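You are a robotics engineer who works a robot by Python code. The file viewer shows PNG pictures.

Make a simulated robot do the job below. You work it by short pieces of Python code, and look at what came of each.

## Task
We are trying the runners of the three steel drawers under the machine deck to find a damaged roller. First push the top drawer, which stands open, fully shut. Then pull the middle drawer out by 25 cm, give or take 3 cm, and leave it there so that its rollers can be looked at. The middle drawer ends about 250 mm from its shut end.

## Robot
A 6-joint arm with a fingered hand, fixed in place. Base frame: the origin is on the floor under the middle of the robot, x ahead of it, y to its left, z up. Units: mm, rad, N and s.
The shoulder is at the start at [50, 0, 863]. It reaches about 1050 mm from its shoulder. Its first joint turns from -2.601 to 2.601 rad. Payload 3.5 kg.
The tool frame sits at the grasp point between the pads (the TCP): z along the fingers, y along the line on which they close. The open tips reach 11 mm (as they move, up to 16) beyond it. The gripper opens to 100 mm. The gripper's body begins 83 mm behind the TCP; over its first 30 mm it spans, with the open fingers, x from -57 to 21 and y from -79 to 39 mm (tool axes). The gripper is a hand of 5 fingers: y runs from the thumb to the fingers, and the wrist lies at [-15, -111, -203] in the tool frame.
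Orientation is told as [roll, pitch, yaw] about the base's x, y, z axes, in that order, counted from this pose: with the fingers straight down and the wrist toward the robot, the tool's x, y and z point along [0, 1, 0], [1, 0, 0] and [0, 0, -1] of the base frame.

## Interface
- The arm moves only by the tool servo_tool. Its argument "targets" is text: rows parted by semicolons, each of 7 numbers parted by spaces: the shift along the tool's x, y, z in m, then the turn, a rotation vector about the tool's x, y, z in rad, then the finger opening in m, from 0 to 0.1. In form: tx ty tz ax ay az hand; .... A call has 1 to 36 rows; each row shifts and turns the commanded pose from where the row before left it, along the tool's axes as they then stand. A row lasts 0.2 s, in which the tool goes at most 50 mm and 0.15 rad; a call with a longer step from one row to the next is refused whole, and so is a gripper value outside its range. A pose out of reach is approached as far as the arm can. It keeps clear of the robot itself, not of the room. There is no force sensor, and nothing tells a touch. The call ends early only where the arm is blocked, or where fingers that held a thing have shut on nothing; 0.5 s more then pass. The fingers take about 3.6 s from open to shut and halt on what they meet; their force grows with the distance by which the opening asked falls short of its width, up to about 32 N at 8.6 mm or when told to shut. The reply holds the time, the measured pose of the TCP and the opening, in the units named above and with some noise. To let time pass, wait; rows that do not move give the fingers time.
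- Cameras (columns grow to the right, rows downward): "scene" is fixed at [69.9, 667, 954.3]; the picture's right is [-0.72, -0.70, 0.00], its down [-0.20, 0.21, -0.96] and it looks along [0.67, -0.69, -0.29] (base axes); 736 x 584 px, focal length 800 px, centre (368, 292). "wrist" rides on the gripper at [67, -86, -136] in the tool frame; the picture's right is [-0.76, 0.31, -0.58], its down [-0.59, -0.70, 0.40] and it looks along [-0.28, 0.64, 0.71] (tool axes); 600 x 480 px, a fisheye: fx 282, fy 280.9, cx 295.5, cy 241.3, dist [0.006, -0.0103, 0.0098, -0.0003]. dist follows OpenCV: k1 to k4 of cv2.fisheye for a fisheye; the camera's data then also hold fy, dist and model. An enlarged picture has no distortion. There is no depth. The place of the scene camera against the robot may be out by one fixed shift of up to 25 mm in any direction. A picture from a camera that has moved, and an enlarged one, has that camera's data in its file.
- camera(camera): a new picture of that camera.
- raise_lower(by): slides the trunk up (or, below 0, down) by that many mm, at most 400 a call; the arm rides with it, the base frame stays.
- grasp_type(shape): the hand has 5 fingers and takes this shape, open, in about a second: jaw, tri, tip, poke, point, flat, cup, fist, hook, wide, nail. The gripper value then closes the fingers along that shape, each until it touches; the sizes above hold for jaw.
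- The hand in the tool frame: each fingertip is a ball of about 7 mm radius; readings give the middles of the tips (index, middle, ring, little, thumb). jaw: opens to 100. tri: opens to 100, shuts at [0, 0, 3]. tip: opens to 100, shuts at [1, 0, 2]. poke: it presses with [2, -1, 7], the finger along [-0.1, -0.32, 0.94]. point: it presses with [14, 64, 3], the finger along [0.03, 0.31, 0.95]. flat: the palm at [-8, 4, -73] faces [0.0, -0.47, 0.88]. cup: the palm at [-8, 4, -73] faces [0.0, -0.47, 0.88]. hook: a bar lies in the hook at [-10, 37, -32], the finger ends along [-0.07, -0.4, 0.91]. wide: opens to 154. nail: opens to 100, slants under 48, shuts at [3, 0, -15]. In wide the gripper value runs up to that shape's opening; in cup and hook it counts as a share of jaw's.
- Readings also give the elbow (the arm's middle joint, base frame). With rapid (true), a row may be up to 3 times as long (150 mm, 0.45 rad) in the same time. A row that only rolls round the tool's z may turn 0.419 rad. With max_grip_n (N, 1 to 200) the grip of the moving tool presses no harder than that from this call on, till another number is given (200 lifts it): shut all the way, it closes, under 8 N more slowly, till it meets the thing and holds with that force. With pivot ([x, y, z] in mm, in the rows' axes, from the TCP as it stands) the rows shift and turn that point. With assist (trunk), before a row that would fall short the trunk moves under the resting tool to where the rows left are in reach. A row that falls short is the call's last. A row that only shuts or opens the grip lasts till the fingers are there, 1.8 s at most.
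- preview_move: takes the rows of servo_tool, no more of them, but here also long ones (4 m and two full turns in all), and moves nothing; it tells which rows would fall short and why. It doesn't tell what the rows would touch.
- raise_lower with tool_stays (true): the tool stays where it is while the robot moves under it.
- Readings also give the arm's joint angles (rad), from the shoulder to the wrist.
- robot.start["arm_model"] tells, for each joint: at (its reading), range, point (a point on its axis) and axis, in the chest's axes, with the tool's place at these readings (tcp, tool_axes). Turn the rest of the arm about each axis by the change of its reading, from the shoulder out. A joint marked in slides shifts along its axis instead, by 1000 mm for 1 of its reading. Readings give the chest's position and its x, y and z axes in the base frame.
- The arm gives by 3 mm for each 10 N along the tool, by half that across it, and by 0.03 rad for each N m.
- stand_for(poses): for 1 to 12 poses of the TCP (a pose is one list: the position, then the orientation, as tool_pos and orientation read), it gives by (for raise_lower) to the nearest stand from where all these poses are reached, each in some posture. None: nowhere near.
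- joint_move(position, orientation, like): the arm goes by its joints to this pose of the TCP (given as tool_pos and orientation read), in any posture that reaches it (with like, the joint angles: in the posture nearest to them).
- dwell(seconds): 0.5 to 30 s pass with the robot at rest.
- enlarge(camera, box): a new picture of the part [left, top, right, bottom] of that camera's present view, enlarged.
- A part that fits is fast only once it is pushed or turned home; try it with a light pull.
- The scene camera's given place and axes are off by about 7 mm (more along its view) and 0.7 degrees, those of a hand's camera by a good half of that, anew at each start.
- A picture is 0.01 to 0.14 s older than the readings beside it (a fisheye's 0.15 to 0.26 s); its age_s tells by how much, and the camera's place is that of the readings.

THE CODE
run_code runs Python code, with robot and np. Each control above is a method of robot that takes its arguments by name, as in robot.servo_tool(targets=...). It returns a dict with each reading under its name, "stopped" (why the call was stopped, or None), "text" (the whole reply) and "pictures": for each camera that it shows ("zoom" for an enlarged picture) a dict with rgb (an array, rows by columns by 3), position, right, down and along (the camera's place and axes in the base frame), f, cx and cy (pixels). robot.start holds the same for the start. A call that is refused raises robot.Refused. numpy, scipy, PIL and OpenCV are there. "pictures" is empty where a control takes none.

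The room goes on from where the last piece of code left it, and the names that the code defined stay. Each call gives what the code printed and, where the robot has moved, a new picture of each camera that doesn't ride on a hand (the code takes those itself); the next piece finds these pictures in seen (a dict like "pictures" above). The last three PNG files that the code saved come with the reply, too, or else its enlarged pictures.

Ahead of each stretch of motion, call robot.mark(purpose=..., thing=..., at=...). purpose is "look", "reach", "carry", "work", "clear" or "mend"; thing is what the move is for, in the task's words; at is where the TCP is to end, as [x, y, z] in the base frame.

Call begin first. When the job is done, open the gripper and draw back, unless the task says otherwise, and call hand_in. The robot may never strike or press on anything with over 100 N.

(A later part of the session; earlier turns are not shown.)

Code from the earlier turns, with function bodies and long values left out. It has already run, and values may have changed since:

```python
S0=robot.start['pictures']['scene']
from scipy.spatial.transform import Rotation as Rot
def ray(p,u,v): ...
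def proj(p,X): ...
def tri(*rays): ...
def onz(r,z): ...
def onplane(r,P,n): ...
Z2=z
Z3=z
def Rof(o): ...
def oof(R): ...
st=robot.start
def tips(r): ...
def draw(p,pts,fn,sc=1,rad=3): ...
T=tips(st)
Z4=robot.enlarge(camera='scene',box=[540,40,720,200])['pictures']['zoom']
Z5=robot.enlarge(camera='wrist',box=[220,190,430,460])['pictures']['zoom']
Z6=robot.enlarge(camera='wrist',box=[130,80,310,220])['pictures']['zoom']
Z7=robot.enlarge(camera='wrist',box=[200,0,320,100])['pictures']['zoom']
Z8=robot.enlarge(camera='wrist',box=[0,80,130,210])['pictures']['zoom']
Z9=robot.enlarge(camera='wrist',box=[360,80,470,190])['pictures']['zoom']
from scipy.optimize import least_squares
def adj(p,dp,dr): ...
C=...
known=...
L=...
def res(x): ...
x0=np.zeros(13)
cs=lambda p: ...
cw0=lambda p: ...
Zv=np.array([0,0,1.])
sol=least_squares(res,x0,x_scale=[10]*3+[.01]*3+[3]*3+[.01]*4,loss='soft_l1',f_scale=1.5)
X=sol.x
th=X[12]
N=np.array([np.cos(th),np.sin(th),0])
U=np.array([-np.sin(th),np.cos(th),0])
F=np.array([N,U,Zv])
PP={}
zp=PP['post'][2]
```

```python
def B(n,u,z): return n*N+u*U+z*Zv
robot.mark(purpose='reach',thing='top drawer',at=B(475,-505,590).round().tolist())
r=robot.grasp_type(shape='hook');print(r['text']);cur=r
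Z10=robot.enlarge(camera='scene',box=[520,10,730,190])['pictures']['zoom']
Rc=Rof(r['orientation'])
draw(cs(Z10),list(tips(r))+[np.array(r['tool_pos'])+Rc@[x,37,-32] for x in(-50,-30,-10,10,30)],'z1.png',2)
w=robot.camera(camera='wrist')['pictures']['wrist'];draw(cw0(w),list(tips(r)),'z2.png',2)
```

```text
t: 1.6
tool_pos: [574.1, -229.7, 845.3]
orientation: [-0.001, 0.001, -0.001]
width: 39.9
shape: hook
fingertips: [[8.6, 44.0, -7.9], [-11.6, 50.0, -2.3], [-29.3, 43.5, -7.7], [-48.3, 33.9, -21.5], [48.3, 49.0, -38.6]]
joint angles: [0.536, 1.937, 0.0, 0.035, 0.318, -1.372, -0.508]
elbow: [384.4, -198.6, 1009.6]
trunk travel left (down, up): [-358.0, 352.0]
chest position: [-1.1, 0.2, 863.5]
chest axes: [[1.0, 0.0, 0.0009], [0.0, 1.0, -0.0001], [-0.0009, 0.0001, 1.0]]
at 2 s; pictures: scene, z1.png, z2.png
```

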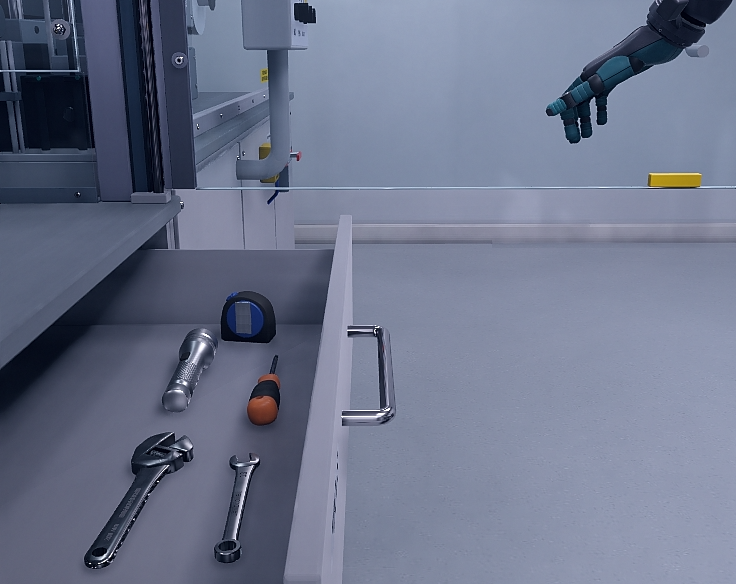

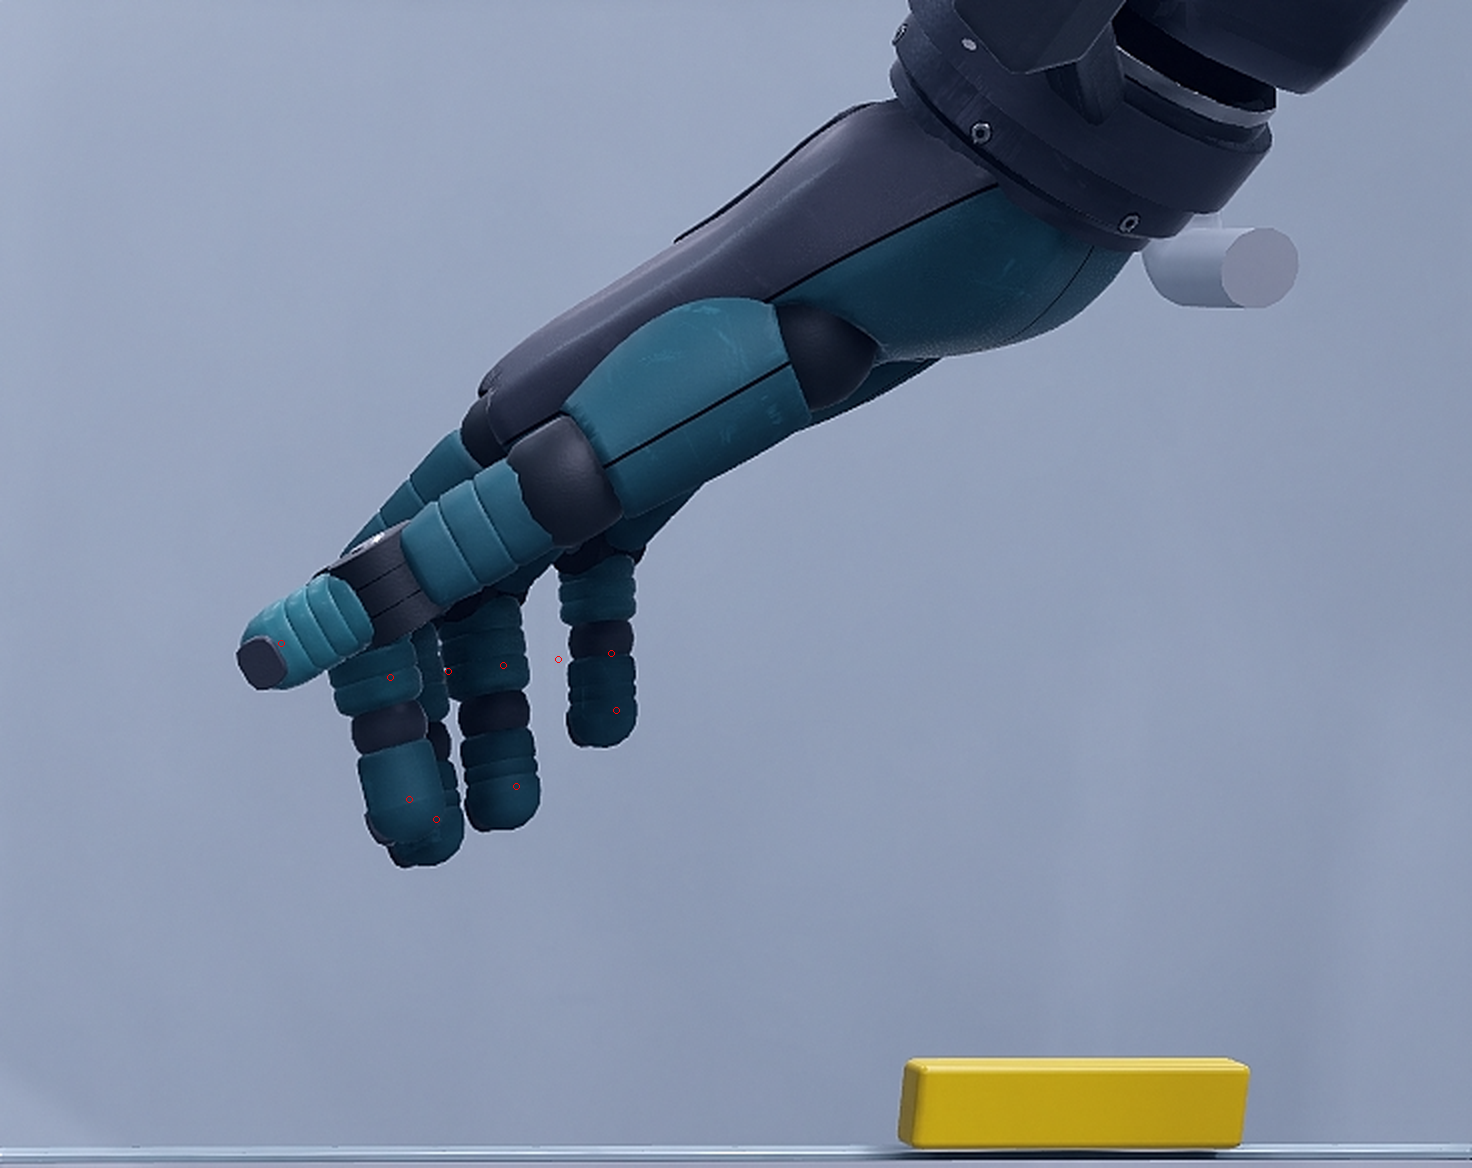

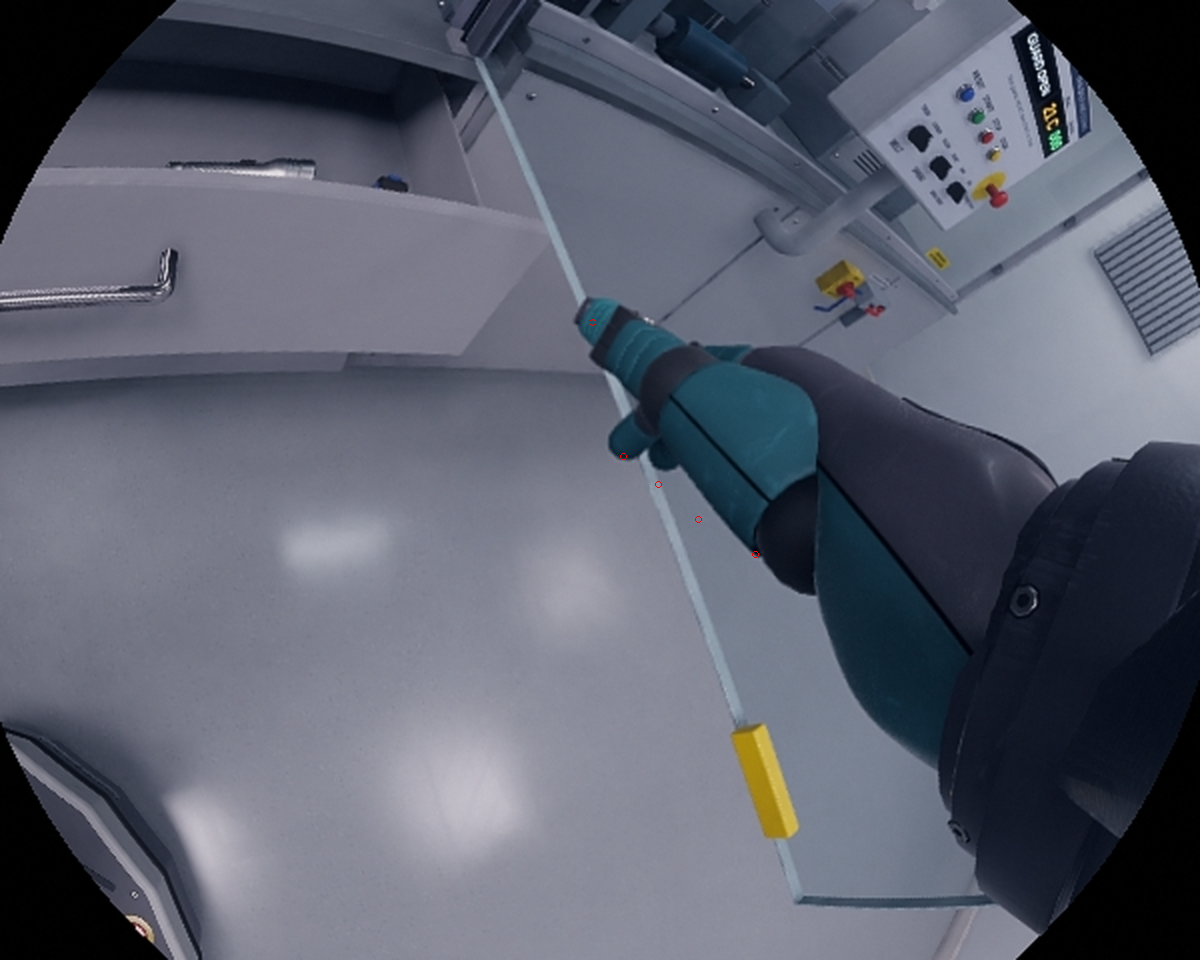

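```python
from scipy.spatial.transform import Slerp
def rows_from(p0,Rs0,poses,hand):
    rows=[];p=np.array(p0,float);Rc=Rs0
    for i,(q,Rq) in enumerate(poses):
        t=Rc.T@(q-p)/1000;a=Rot.from_matrix(Rc.T@Rq).as_rotvec()
        h=hand[i] if hasattr(hand,'__len__') else hand
        rows.append(' '.join(f'{v:.5f}' for v in [*t,*a,h]));p=q;Rc=Rq
    return '; '.join(rows)
def prof(n,ramp=0.3):
    t=(np.arange(n)+.5)/n;v=np.minimum(1,np.minimum(t,1-t)/ramp);v=np.sin(v*np.pi/2);return np.cumsum(v)/v.sum()
def bez(P,s):
    P=[np.array(p,float) for p in P]
    def ev(t):
        Q=P
        while len(Q)>1: Q=[a*(1-t)+b*t for a,b in zip(Q[:-1],Q[1:])]
        return Q[0]
    ts=np.linspace(0,1,400);pts=np.array([ev(t) for t in ts]);l=np.r_[0,np.cumsum(np.linalg.norm(np.diff(pts,axis=0),axis=1))]
    return [ev(np.interp(x*l[-1],l,ts)) for x in s]
def path(P,Ra,Rb,n,ramp=0.3):
    s=prof(n,ramp);sl=Slerp([0,1],Rot.from_matrix([Ra,Rb]))
    return [(p,sl(min(1,x)).as_matrix()) for p,x in zip(bez(P,s),s)]
cmd_p=np.array(cur['tool_pos']);cmd_R=Rof(cur['orientation'])
RH=Rof([0,-0.33,th])
A=B(470,-520,568)
p1=path([cmd_p,B(350,-525,610),A],cmd_R,RH,14)
pv=robot.preview_move(targets=rows_from(cmd_p,cmd_R,p1+[(B(760,-520,568),RH),(B(660,-450,520),RH),(B(700,-325,470),RH),(B(740,-325,470),RH),(B(740,-325,410),RH),(B(490,-325,410),RH),(B(495,-325,470),RH),(B(420,-380,490),RH)],0.1))
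print(pv['text'])
```

```text
would fall short: row 22 (row 22: joint 3 at its end (1 is at the shoulder); short by 94.0 mm and 0.0 rad; the last pose is in reach with the trunk moved by 50.0 mm; with assist the robot looks for a place from which the rows are in reach)
fingertips at the last pose, as now bent (base frame): [[588.0, 60.0, 511.0], [607.0, 52.0, 507.0], [614.0, 33.0, 511.0], [617.0, 10.0, 521.0], [555.0, 85.0, 542.0]]
at 2 s; pictures: scene
```

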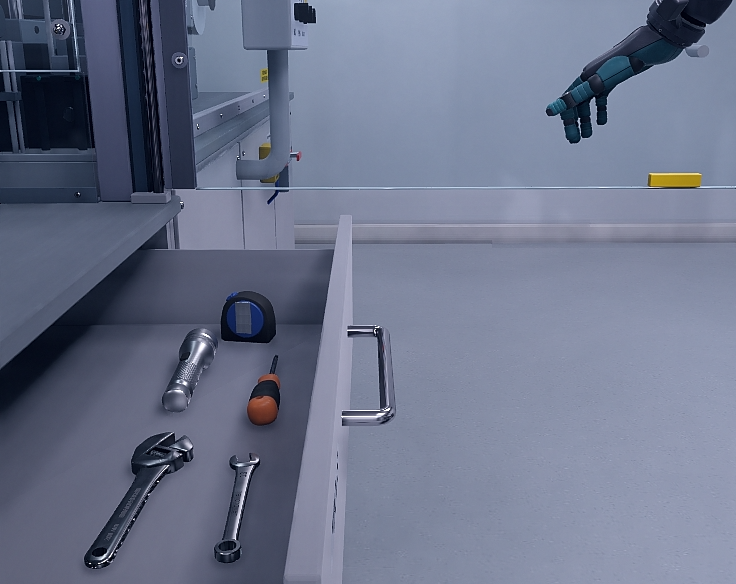

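```python
def go(poses,hand=0.1,**kw):
    global cmd_p,cmd_R,cur
    r=robot.servo_tool(targets=rows_from(cmd_p,cmd_R,poses,hand),**kw);cur=r
    cmd_p,cmd_R=poses[-1]
    print(r['text']);print('stopped',r['stopped'],'cmd',F@cmd_p,'meas',F@r['tool_pos'],'rot err',Rot.from_matrix(Rof(r['orientation'])@cmd_R.T).as_rotvec())
    return r
Rst=Rof(st['orientation']);wdp=Rst.T@X[6:9];wdr=Rst.T@X[9:12]
def wpic(box=None):
    r=robot.camera(camera='wrist') if box is None else robot.enlarge(camera='wrist',box=box)
    p=r['pictures']['wrist' if box is None else 'zoom'];p['R']=Rof(cur['orientation']);return p
def spic(box): return robot.enlarge(camera='scene',box=box)['pictures']['zoom']
def cw(p):
    Rr=p.get('R',Rst);return adj(p,Rr@wdp,Rr@wdr)
robot.mark(purpose='reach',thing='top drawer',at=A.round().tolist())
rA=go(p1)
W1=wpic();draw(cw(W1),[PP['post'],B(515.5,-440.5,651),B(555.4,-222,651),B(515.5,-222,651),B(555.3,-753,527),B(555.3,-753,717)],'z1.png',2)
Z11=spic([300,270,520,450]);draw(cs(Z11),tips(rA),'z2.png',2)
```

```text
t: 4.9
tool_pos: [701.0, -37.8, 569.1]
orientation: [0.001, -0.331, 0.782]
width: 39.9
shape: hook
fingertips: [[8.2, 41.1, -8.8], [-11.1, 44.2, -2.7], [-27.4, 38.8, -7.5], [-47.5, 27.5, -23.2], [49.1, 47.6, -38.8]]
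joint angles: [0.304, 1.328, 0.0, 0.103, 1.021, -1.038, -1.506]
elbow: [494.1, -138.8, 747.7]
joints allow a turn about the tool's z of: [0.873, -1.92]
trunk travel left (down, up): [-358.0, 352.0]
chest position: [-0.8, 0.4, 863.5]
chest axes: [[1.0, 0.0, 0.0006], [0.0, 1.0, -0.0004], [-0.0006, 0.0004, 1.0]]
stopped None cmd [ 470. -520.  568.] meas [ 470.399 -521.109  569.1  ] rot err [ 0.001 -0.    -0.   ]
at 5 s; pictures: scene, z1.png, z2.png
```

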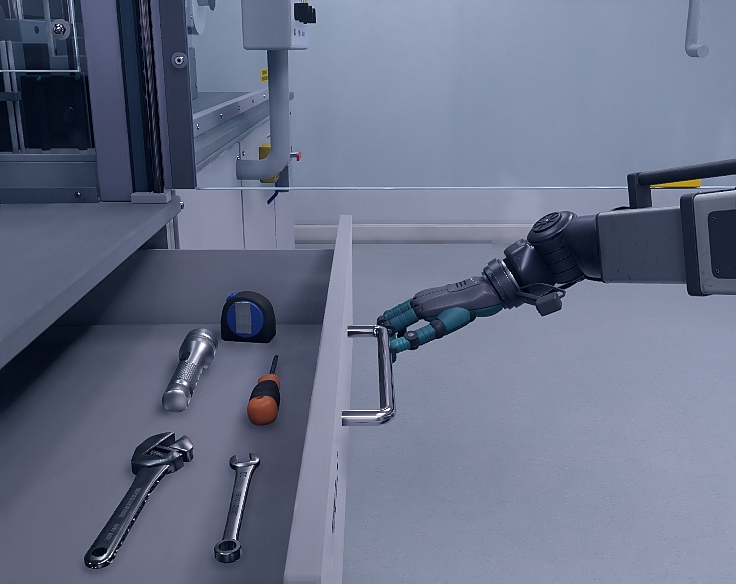

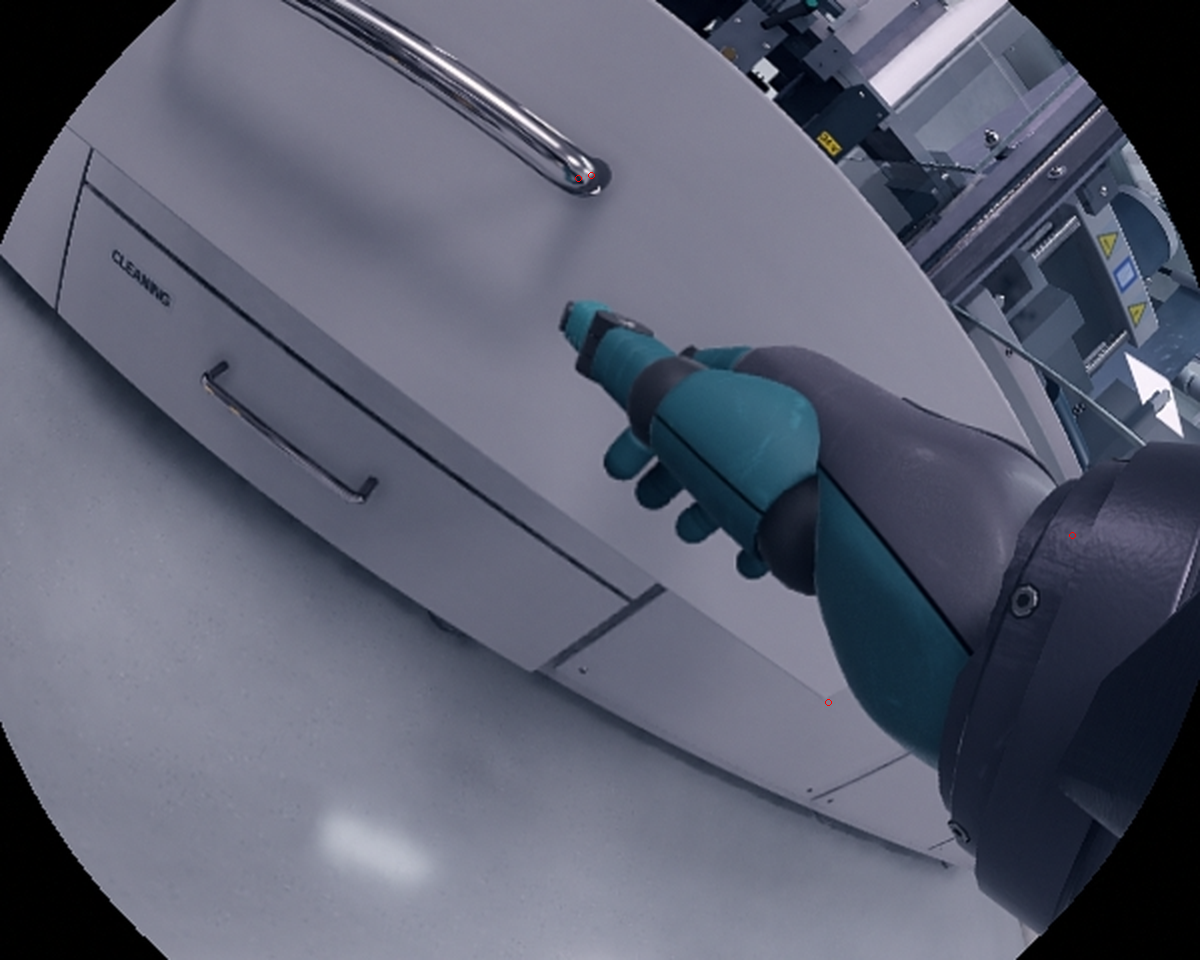

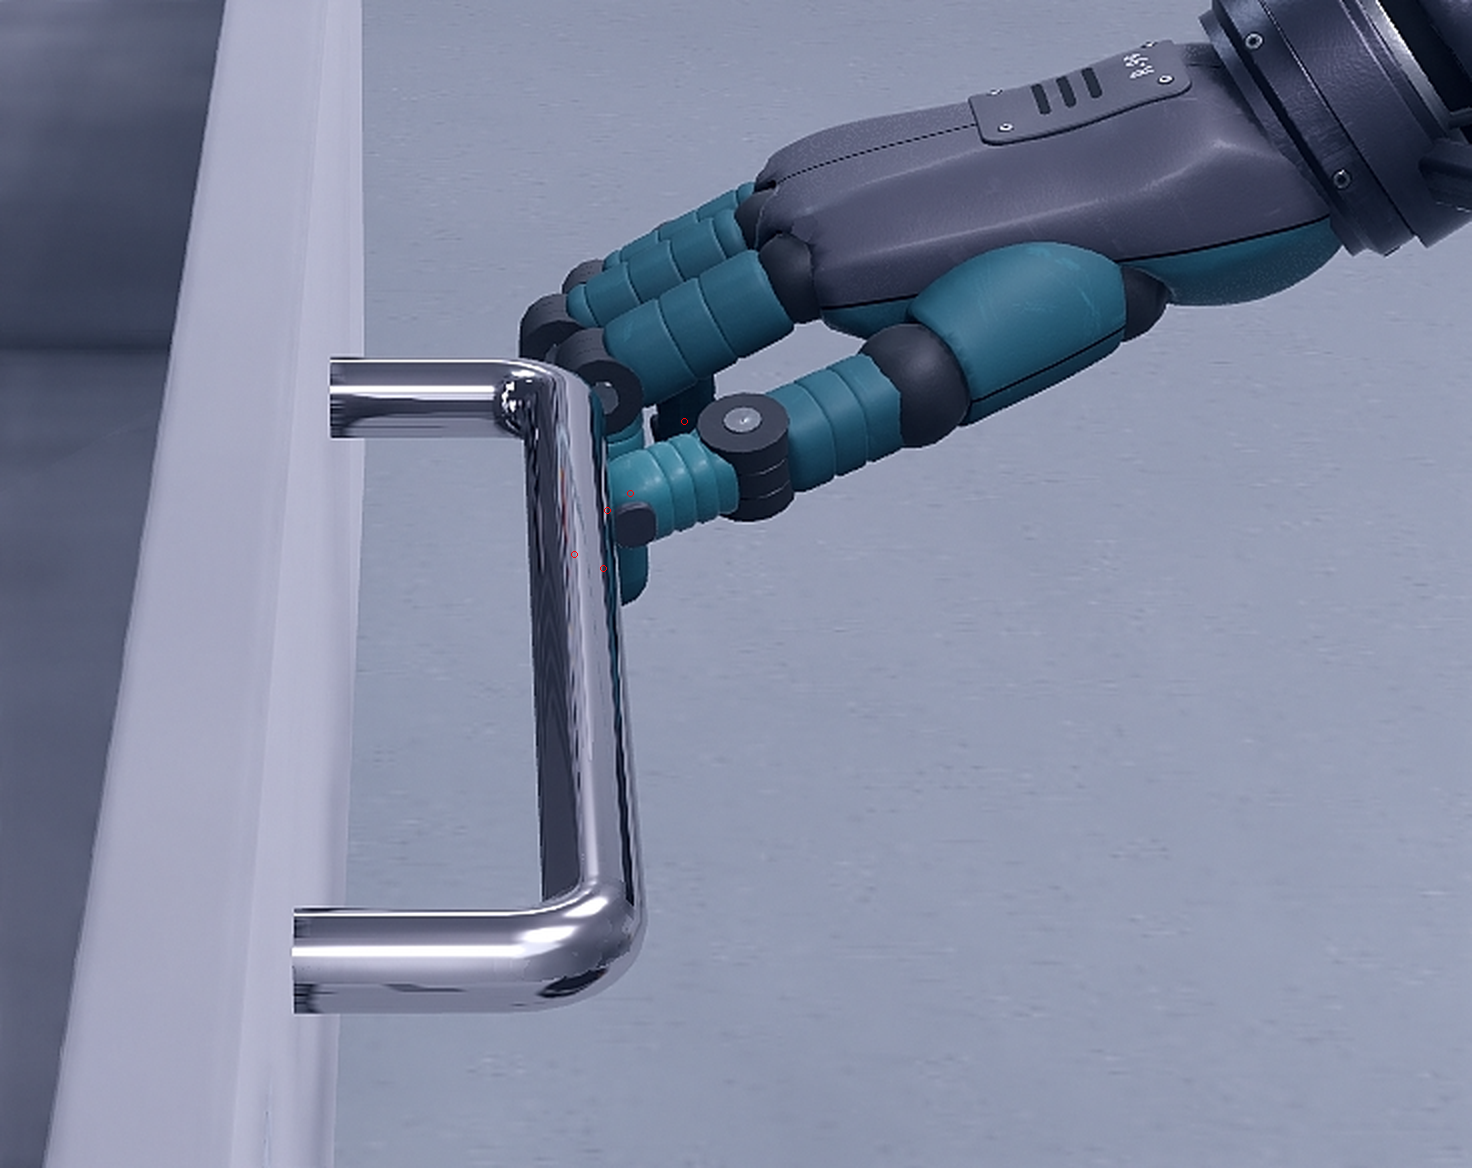

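```python
Z12=wpic([240,270,350,360]);draw(cw(Z12),[],'z1.png',2)
Z13=wpic([85,160,205,270]);draw(cw(Z13),[],'z2.png',2)
Z14=wpic([250,50,330,120]);draw(cw(Z14),[PP['post'],B(515.5,-440.5,651)],'z3.png',1)
```

```text
at 5 s; pictures: z1.png, z2.png, z3.png
```

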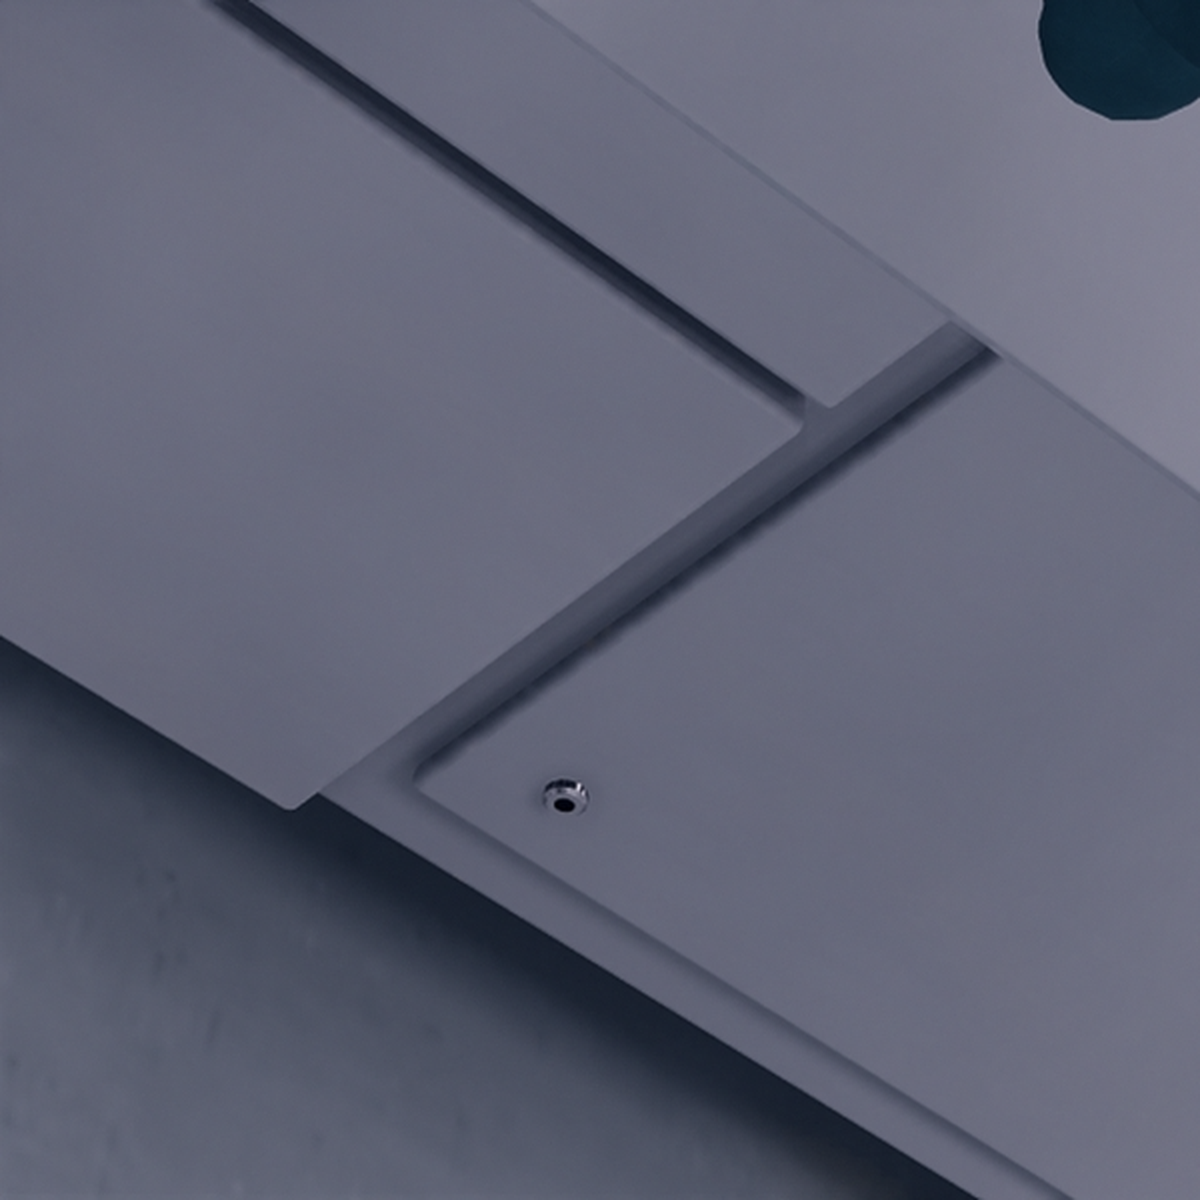

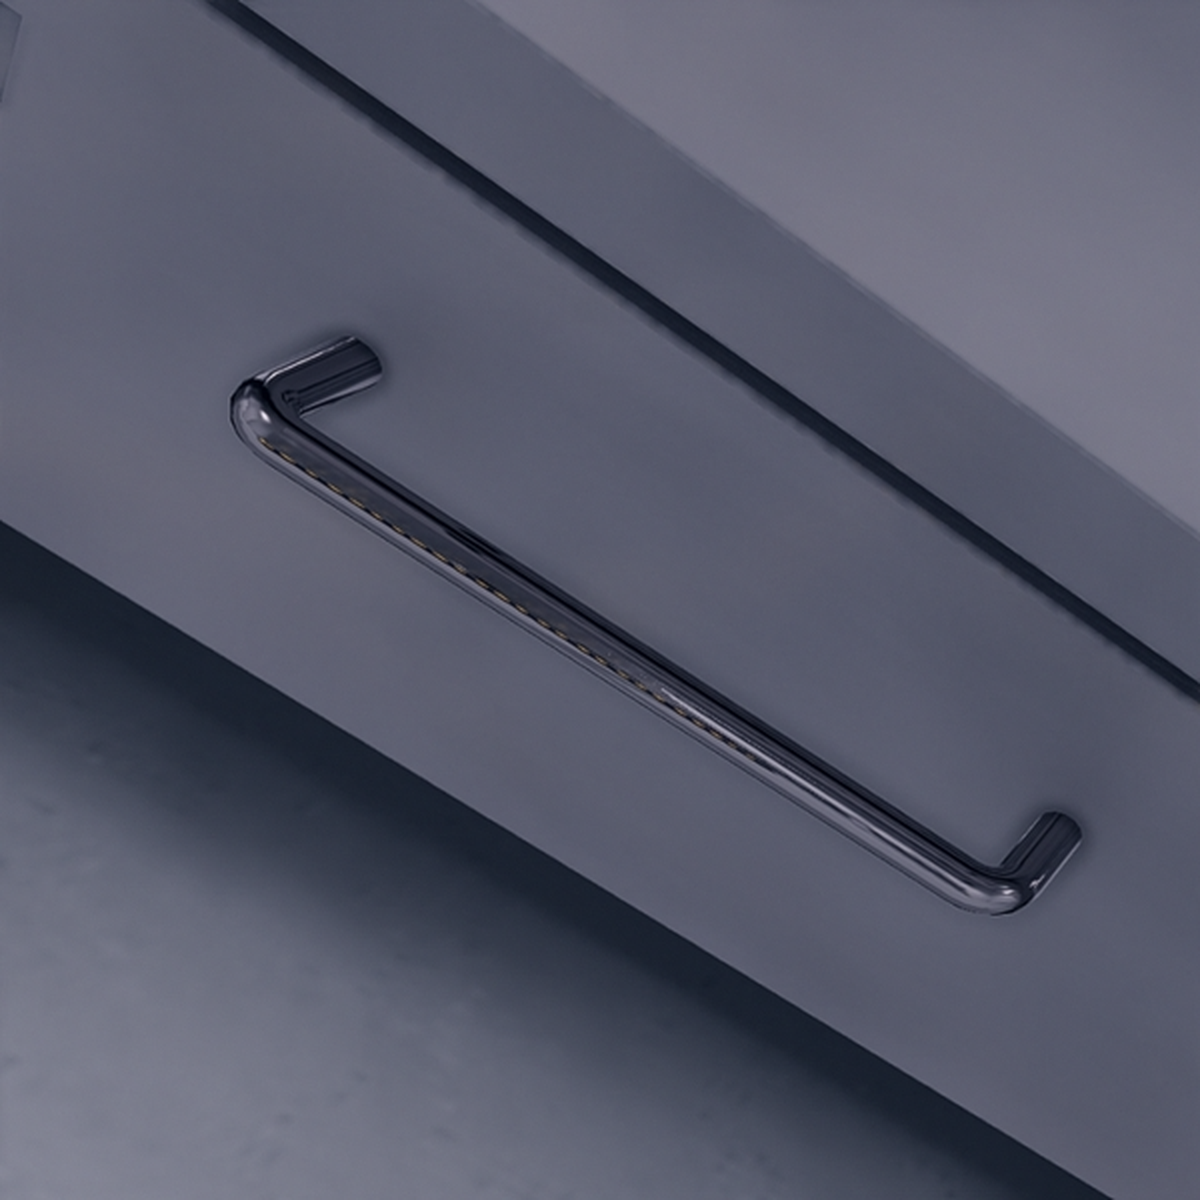

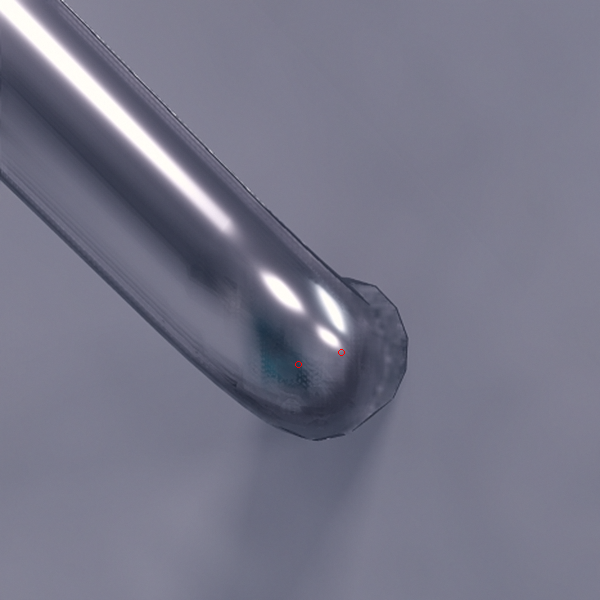

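```python
P,e=tri(ray(cw(Z6),207.5,443.5),ray(cw(Z12),145,406));print('bottom corner',F@P,e)
P,e=tri(ray(cw(Z6),256,421),ray(cw(Z12),282,402));print('panel screw',F@P,e)
P,e=tri(ray(cw(Z6),384,429.5),ray(cw(W1),414,351));print('top drawer low corner',F@P,e)
for nn in(790,800,805,810):
    print(nn,[ (F@onplane(ray(cw(p),*uv),N*nn,N)).round(1).tolist() for p,uv in[(Z12,(145,406)),(Z12,(402,215)),(Z12,(415,205)),(Z13,(180,181)),(Z13,(528,416)),(W1,(28,156)),(W1,(42,91))]])
    print('   bar',[(F@onplane(ray(cw(Z13),*uv),N*(nn-40),N)).round(1).tolist() for uv in[(150,226),(450,422)]])
```

```text
bottom corner [ 803.108 -751.794  122.149] [0.7, 0.7]
panel screw [ 809.524 -801.937  170.404] [0.3, 0.3]
top drawer low corner [ 556.207 -753.99   526.27 ] [0.0, 0.0]
790 [[790.0, -742.6, 138.4], [790.0, -742.9, 325.9], [790.0, -742.7, 334.3], [790.0, -231.1, 259.8], [790.0, -440.0, 258.7], [790.0, 65.5, 135.2], [790.0, 62.8, 328.0]]
   bar [[750.0, -246.0, 261.0], [750.0, -410.8, 260.5]]
800 [[800.0, -749.0, 126.6], [800.0, -749.3, 318.2], [800.0, -749.2, 326.8], [800.0, -226.1, 250.7], [800.0, -439.7, 249.6], [800.0, 77.0, 123.4], [800.0, 74.2, 320.4]]
   bar [[760.0, -240.9, 251.1], [760.0, -409.8, 250.6]]
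805 [[805.0, -752.2, 120.7], [805.0, -752.5, 314.4], [805.0, -752.4, 323.1], [805.0, -223.6, 246.2], [805.0, -439.6, 245.0], [805.0, 82.8, 117.4], [805.0, 80.0, 316.6]]
   bar [[765.0, -238.4, 246.1], [765.0, -409.3, 245.6]]
810 [[810.0, -755.4, 114.8], [810.0, -755.7, 310.6], [810.0, -755.6, 319.4], [810.0, -221.2, 241.6], [810.0, -439.4, 240.5], [810.0, 88.6, 111.5], [810.0, 85.7, 312.8]]
   bar [[770.0, -235.9, 241.1], [770.0, -408.8, 240.6]]
at 5 s; pictures: none, as the robot has not moved
```

```python
steps=[5,9,9,6,4,3]
t=(np.arange(24)+.5)/24;v=2.5+11.5*np.sin(np.minimum(1,np.minimum(t,1-t)/0.35)*np.pi/2)**2;v*= (749-506)/v.sum()
ns=470+np.cumsum(steps+list(v));print(v.round(1))
robot.mark(purpose='work',thing='top drawer',at=B(754,-520,568).round().tolist())
rB=go([(B(n,-520,568),RH) for n in ns])
W2=wpic();draw(cw(W2),[B(805,-440,651),B(805,-440,448.5),B(765,-440,448.5),B(805,-222,448.5),B(765,-222,448.5)],'z1.png',2)
Z15=spic([60,220,300,440]);draw(cs(Z15),list(tips(rB))+[B(805,-441.4,651),B(805,-222,651),B(805,-753,526.3),B(805,-753,323)],'z2.png',2)
```

```text
[ 2.6  3.4  4.9  6.9  9.  11.1 12.8 13.9 14.2 14.2 14.2 14.2 14.2 14.2
 14.2 14.2 13.9 12.8 11.1  9.   6.9  4.9  3.4  2.6]
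t: 11.5
tool_pos: [897.3, 159.1, 567.6]
orientation: [0.001, -0.331, 0.78]
width: 39.9
shape: hook
fingertips: [[8.2, 41.1, -8.8], [-10.8, 44.9, -2.9], [-27.4, 38.8, -7.5], [-47.5, 27.5, -23.2], [49.1, 47.6, -38.8]]
joint angles: [-0.037, 1.384, 0.0, 0.271, 0.913, -0.792, -1.211]
elbow: [691.6, 26.3, 741.8]
joints allow a turn about the tool's z of: [2.269, -0.524]
trunk travel left (down, up): [-358.0, 352.0]
chest position: [-0.3, 1.0, 862.3]
chest axes: [[1.0, 0.0001, 0.0002], [-0.0001, 1.0, -0.0008], [-0.0002, 0.0008, 1.0]]
stopped None cmd [ 749. -520.  568.] meas [ 748.431 -519.915  567.6  ] rot err [ 0.001 -0.    -0.002]
at 12 s; pictures: scene, z1.png, z2.png
```

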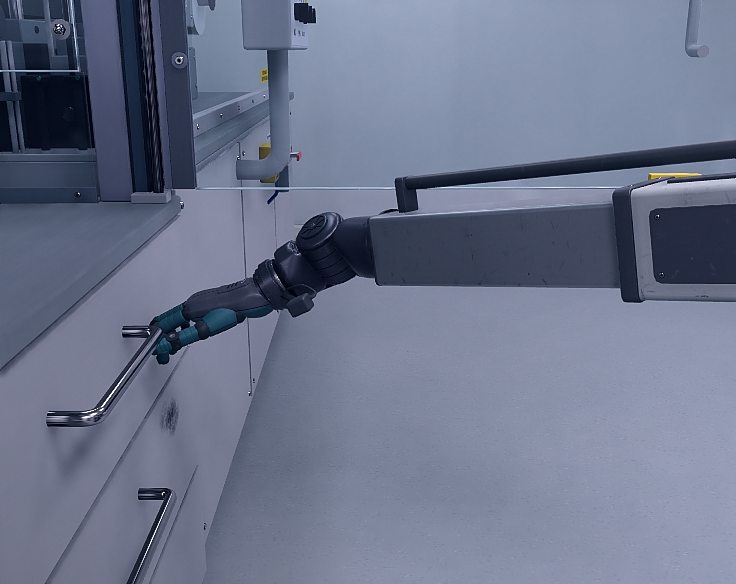

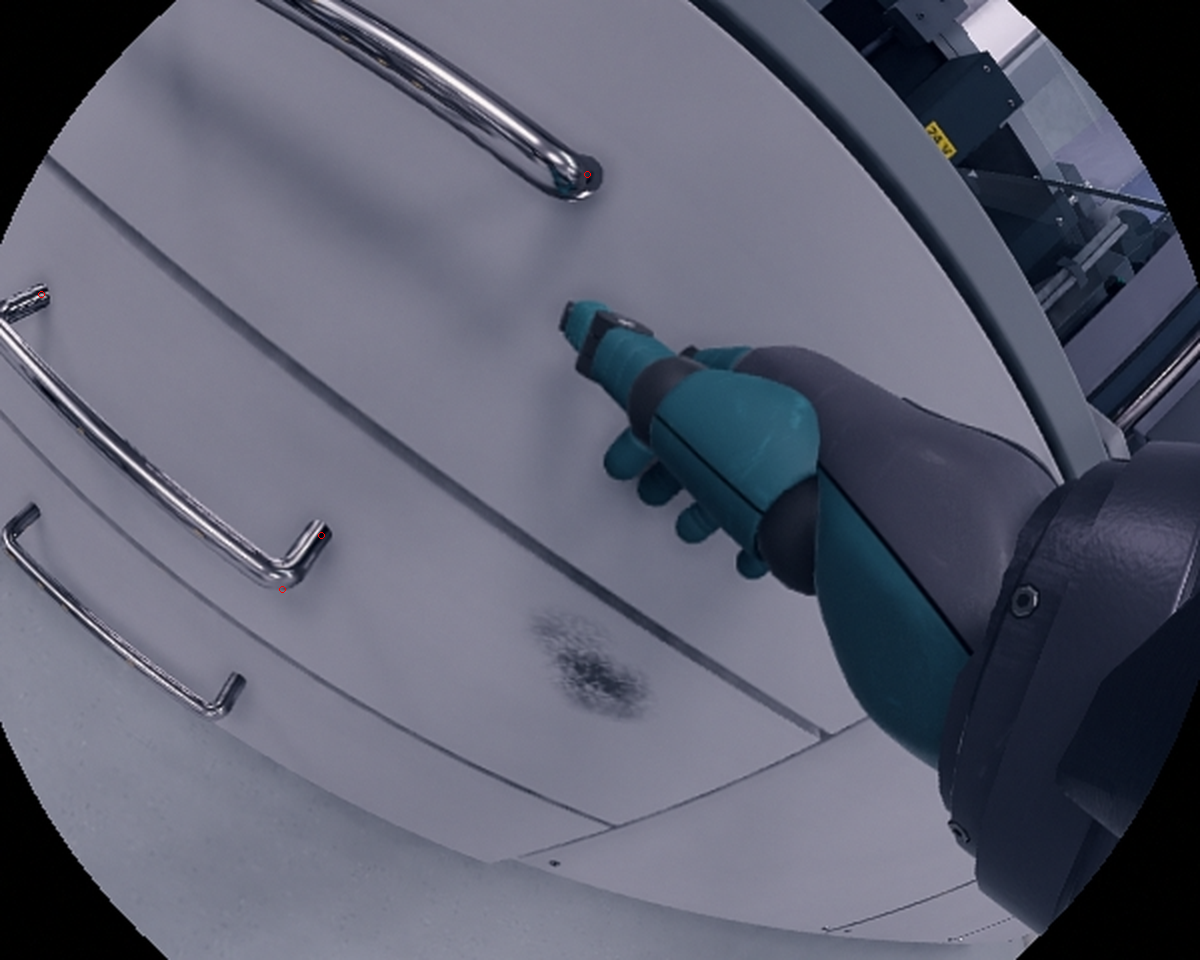

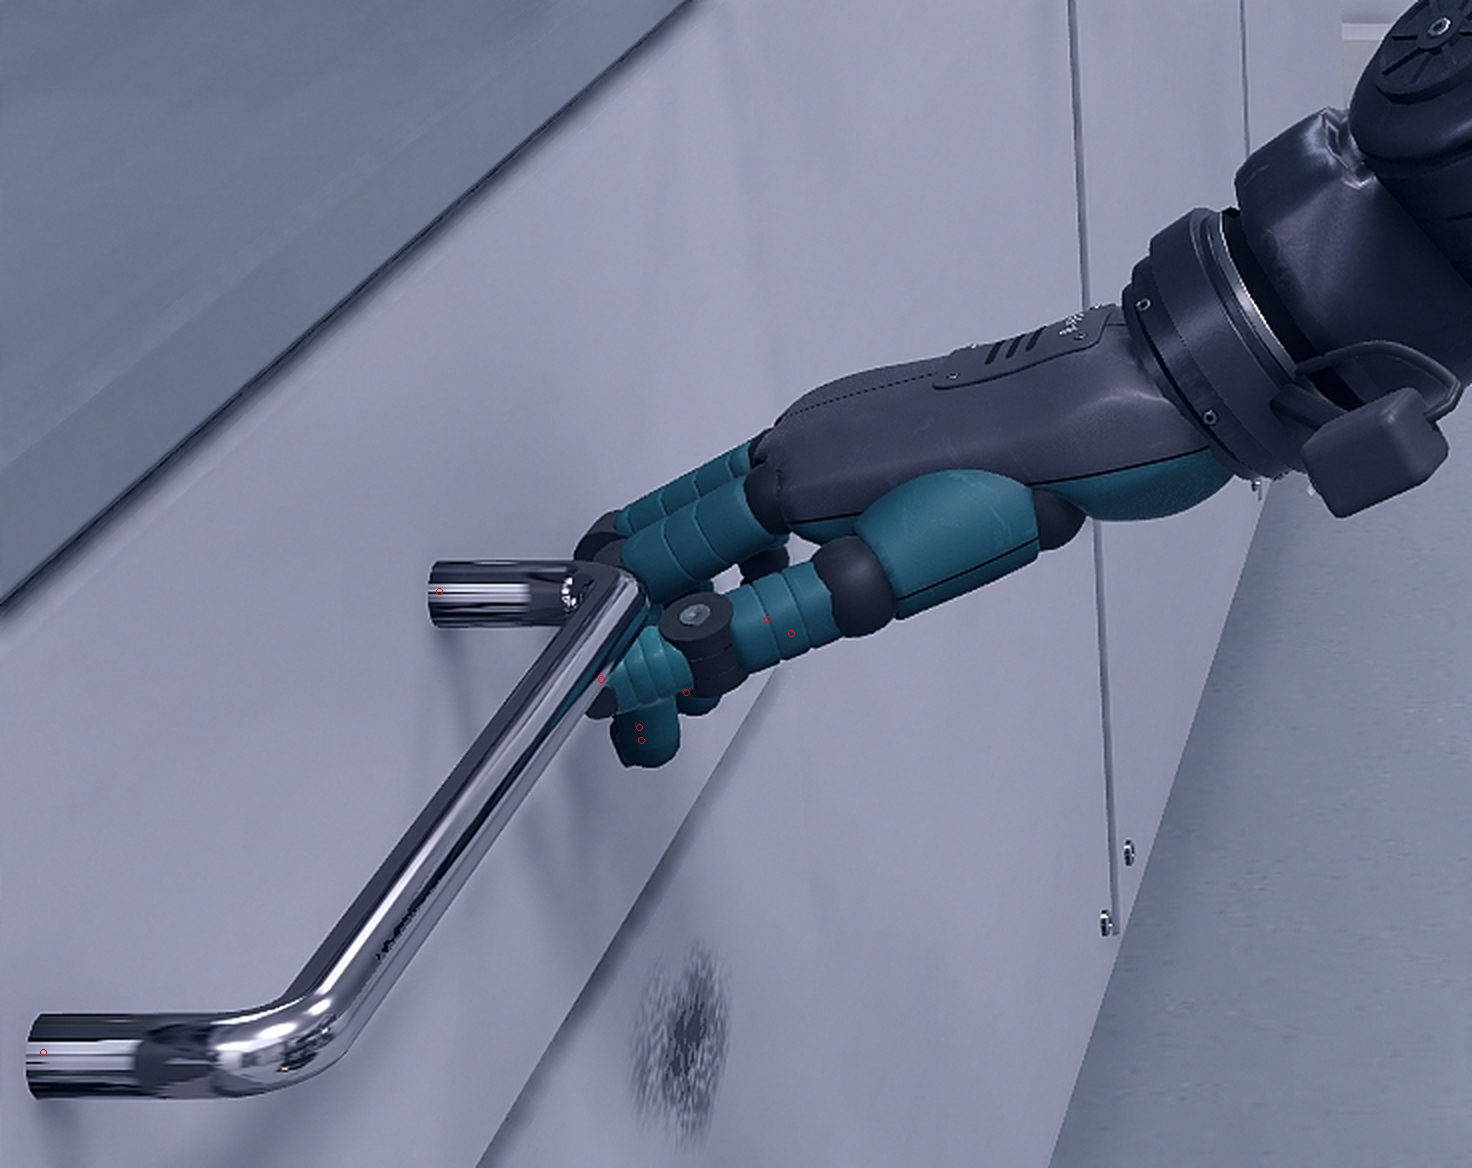

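```python
Z16=spic([100,310,220,520]);draw(cs(Z16),[],'z1.png',2)
Z17=wpic([375,335,445,405]);draw(cw(Z17),[],'z2.png',2)
Z18=wpic([0,130,180,370]);draw(cw(Z18),[],'z3.png',2)
```

```text
at 12 s; pictures: z1.png, z2.png, z3.png
```

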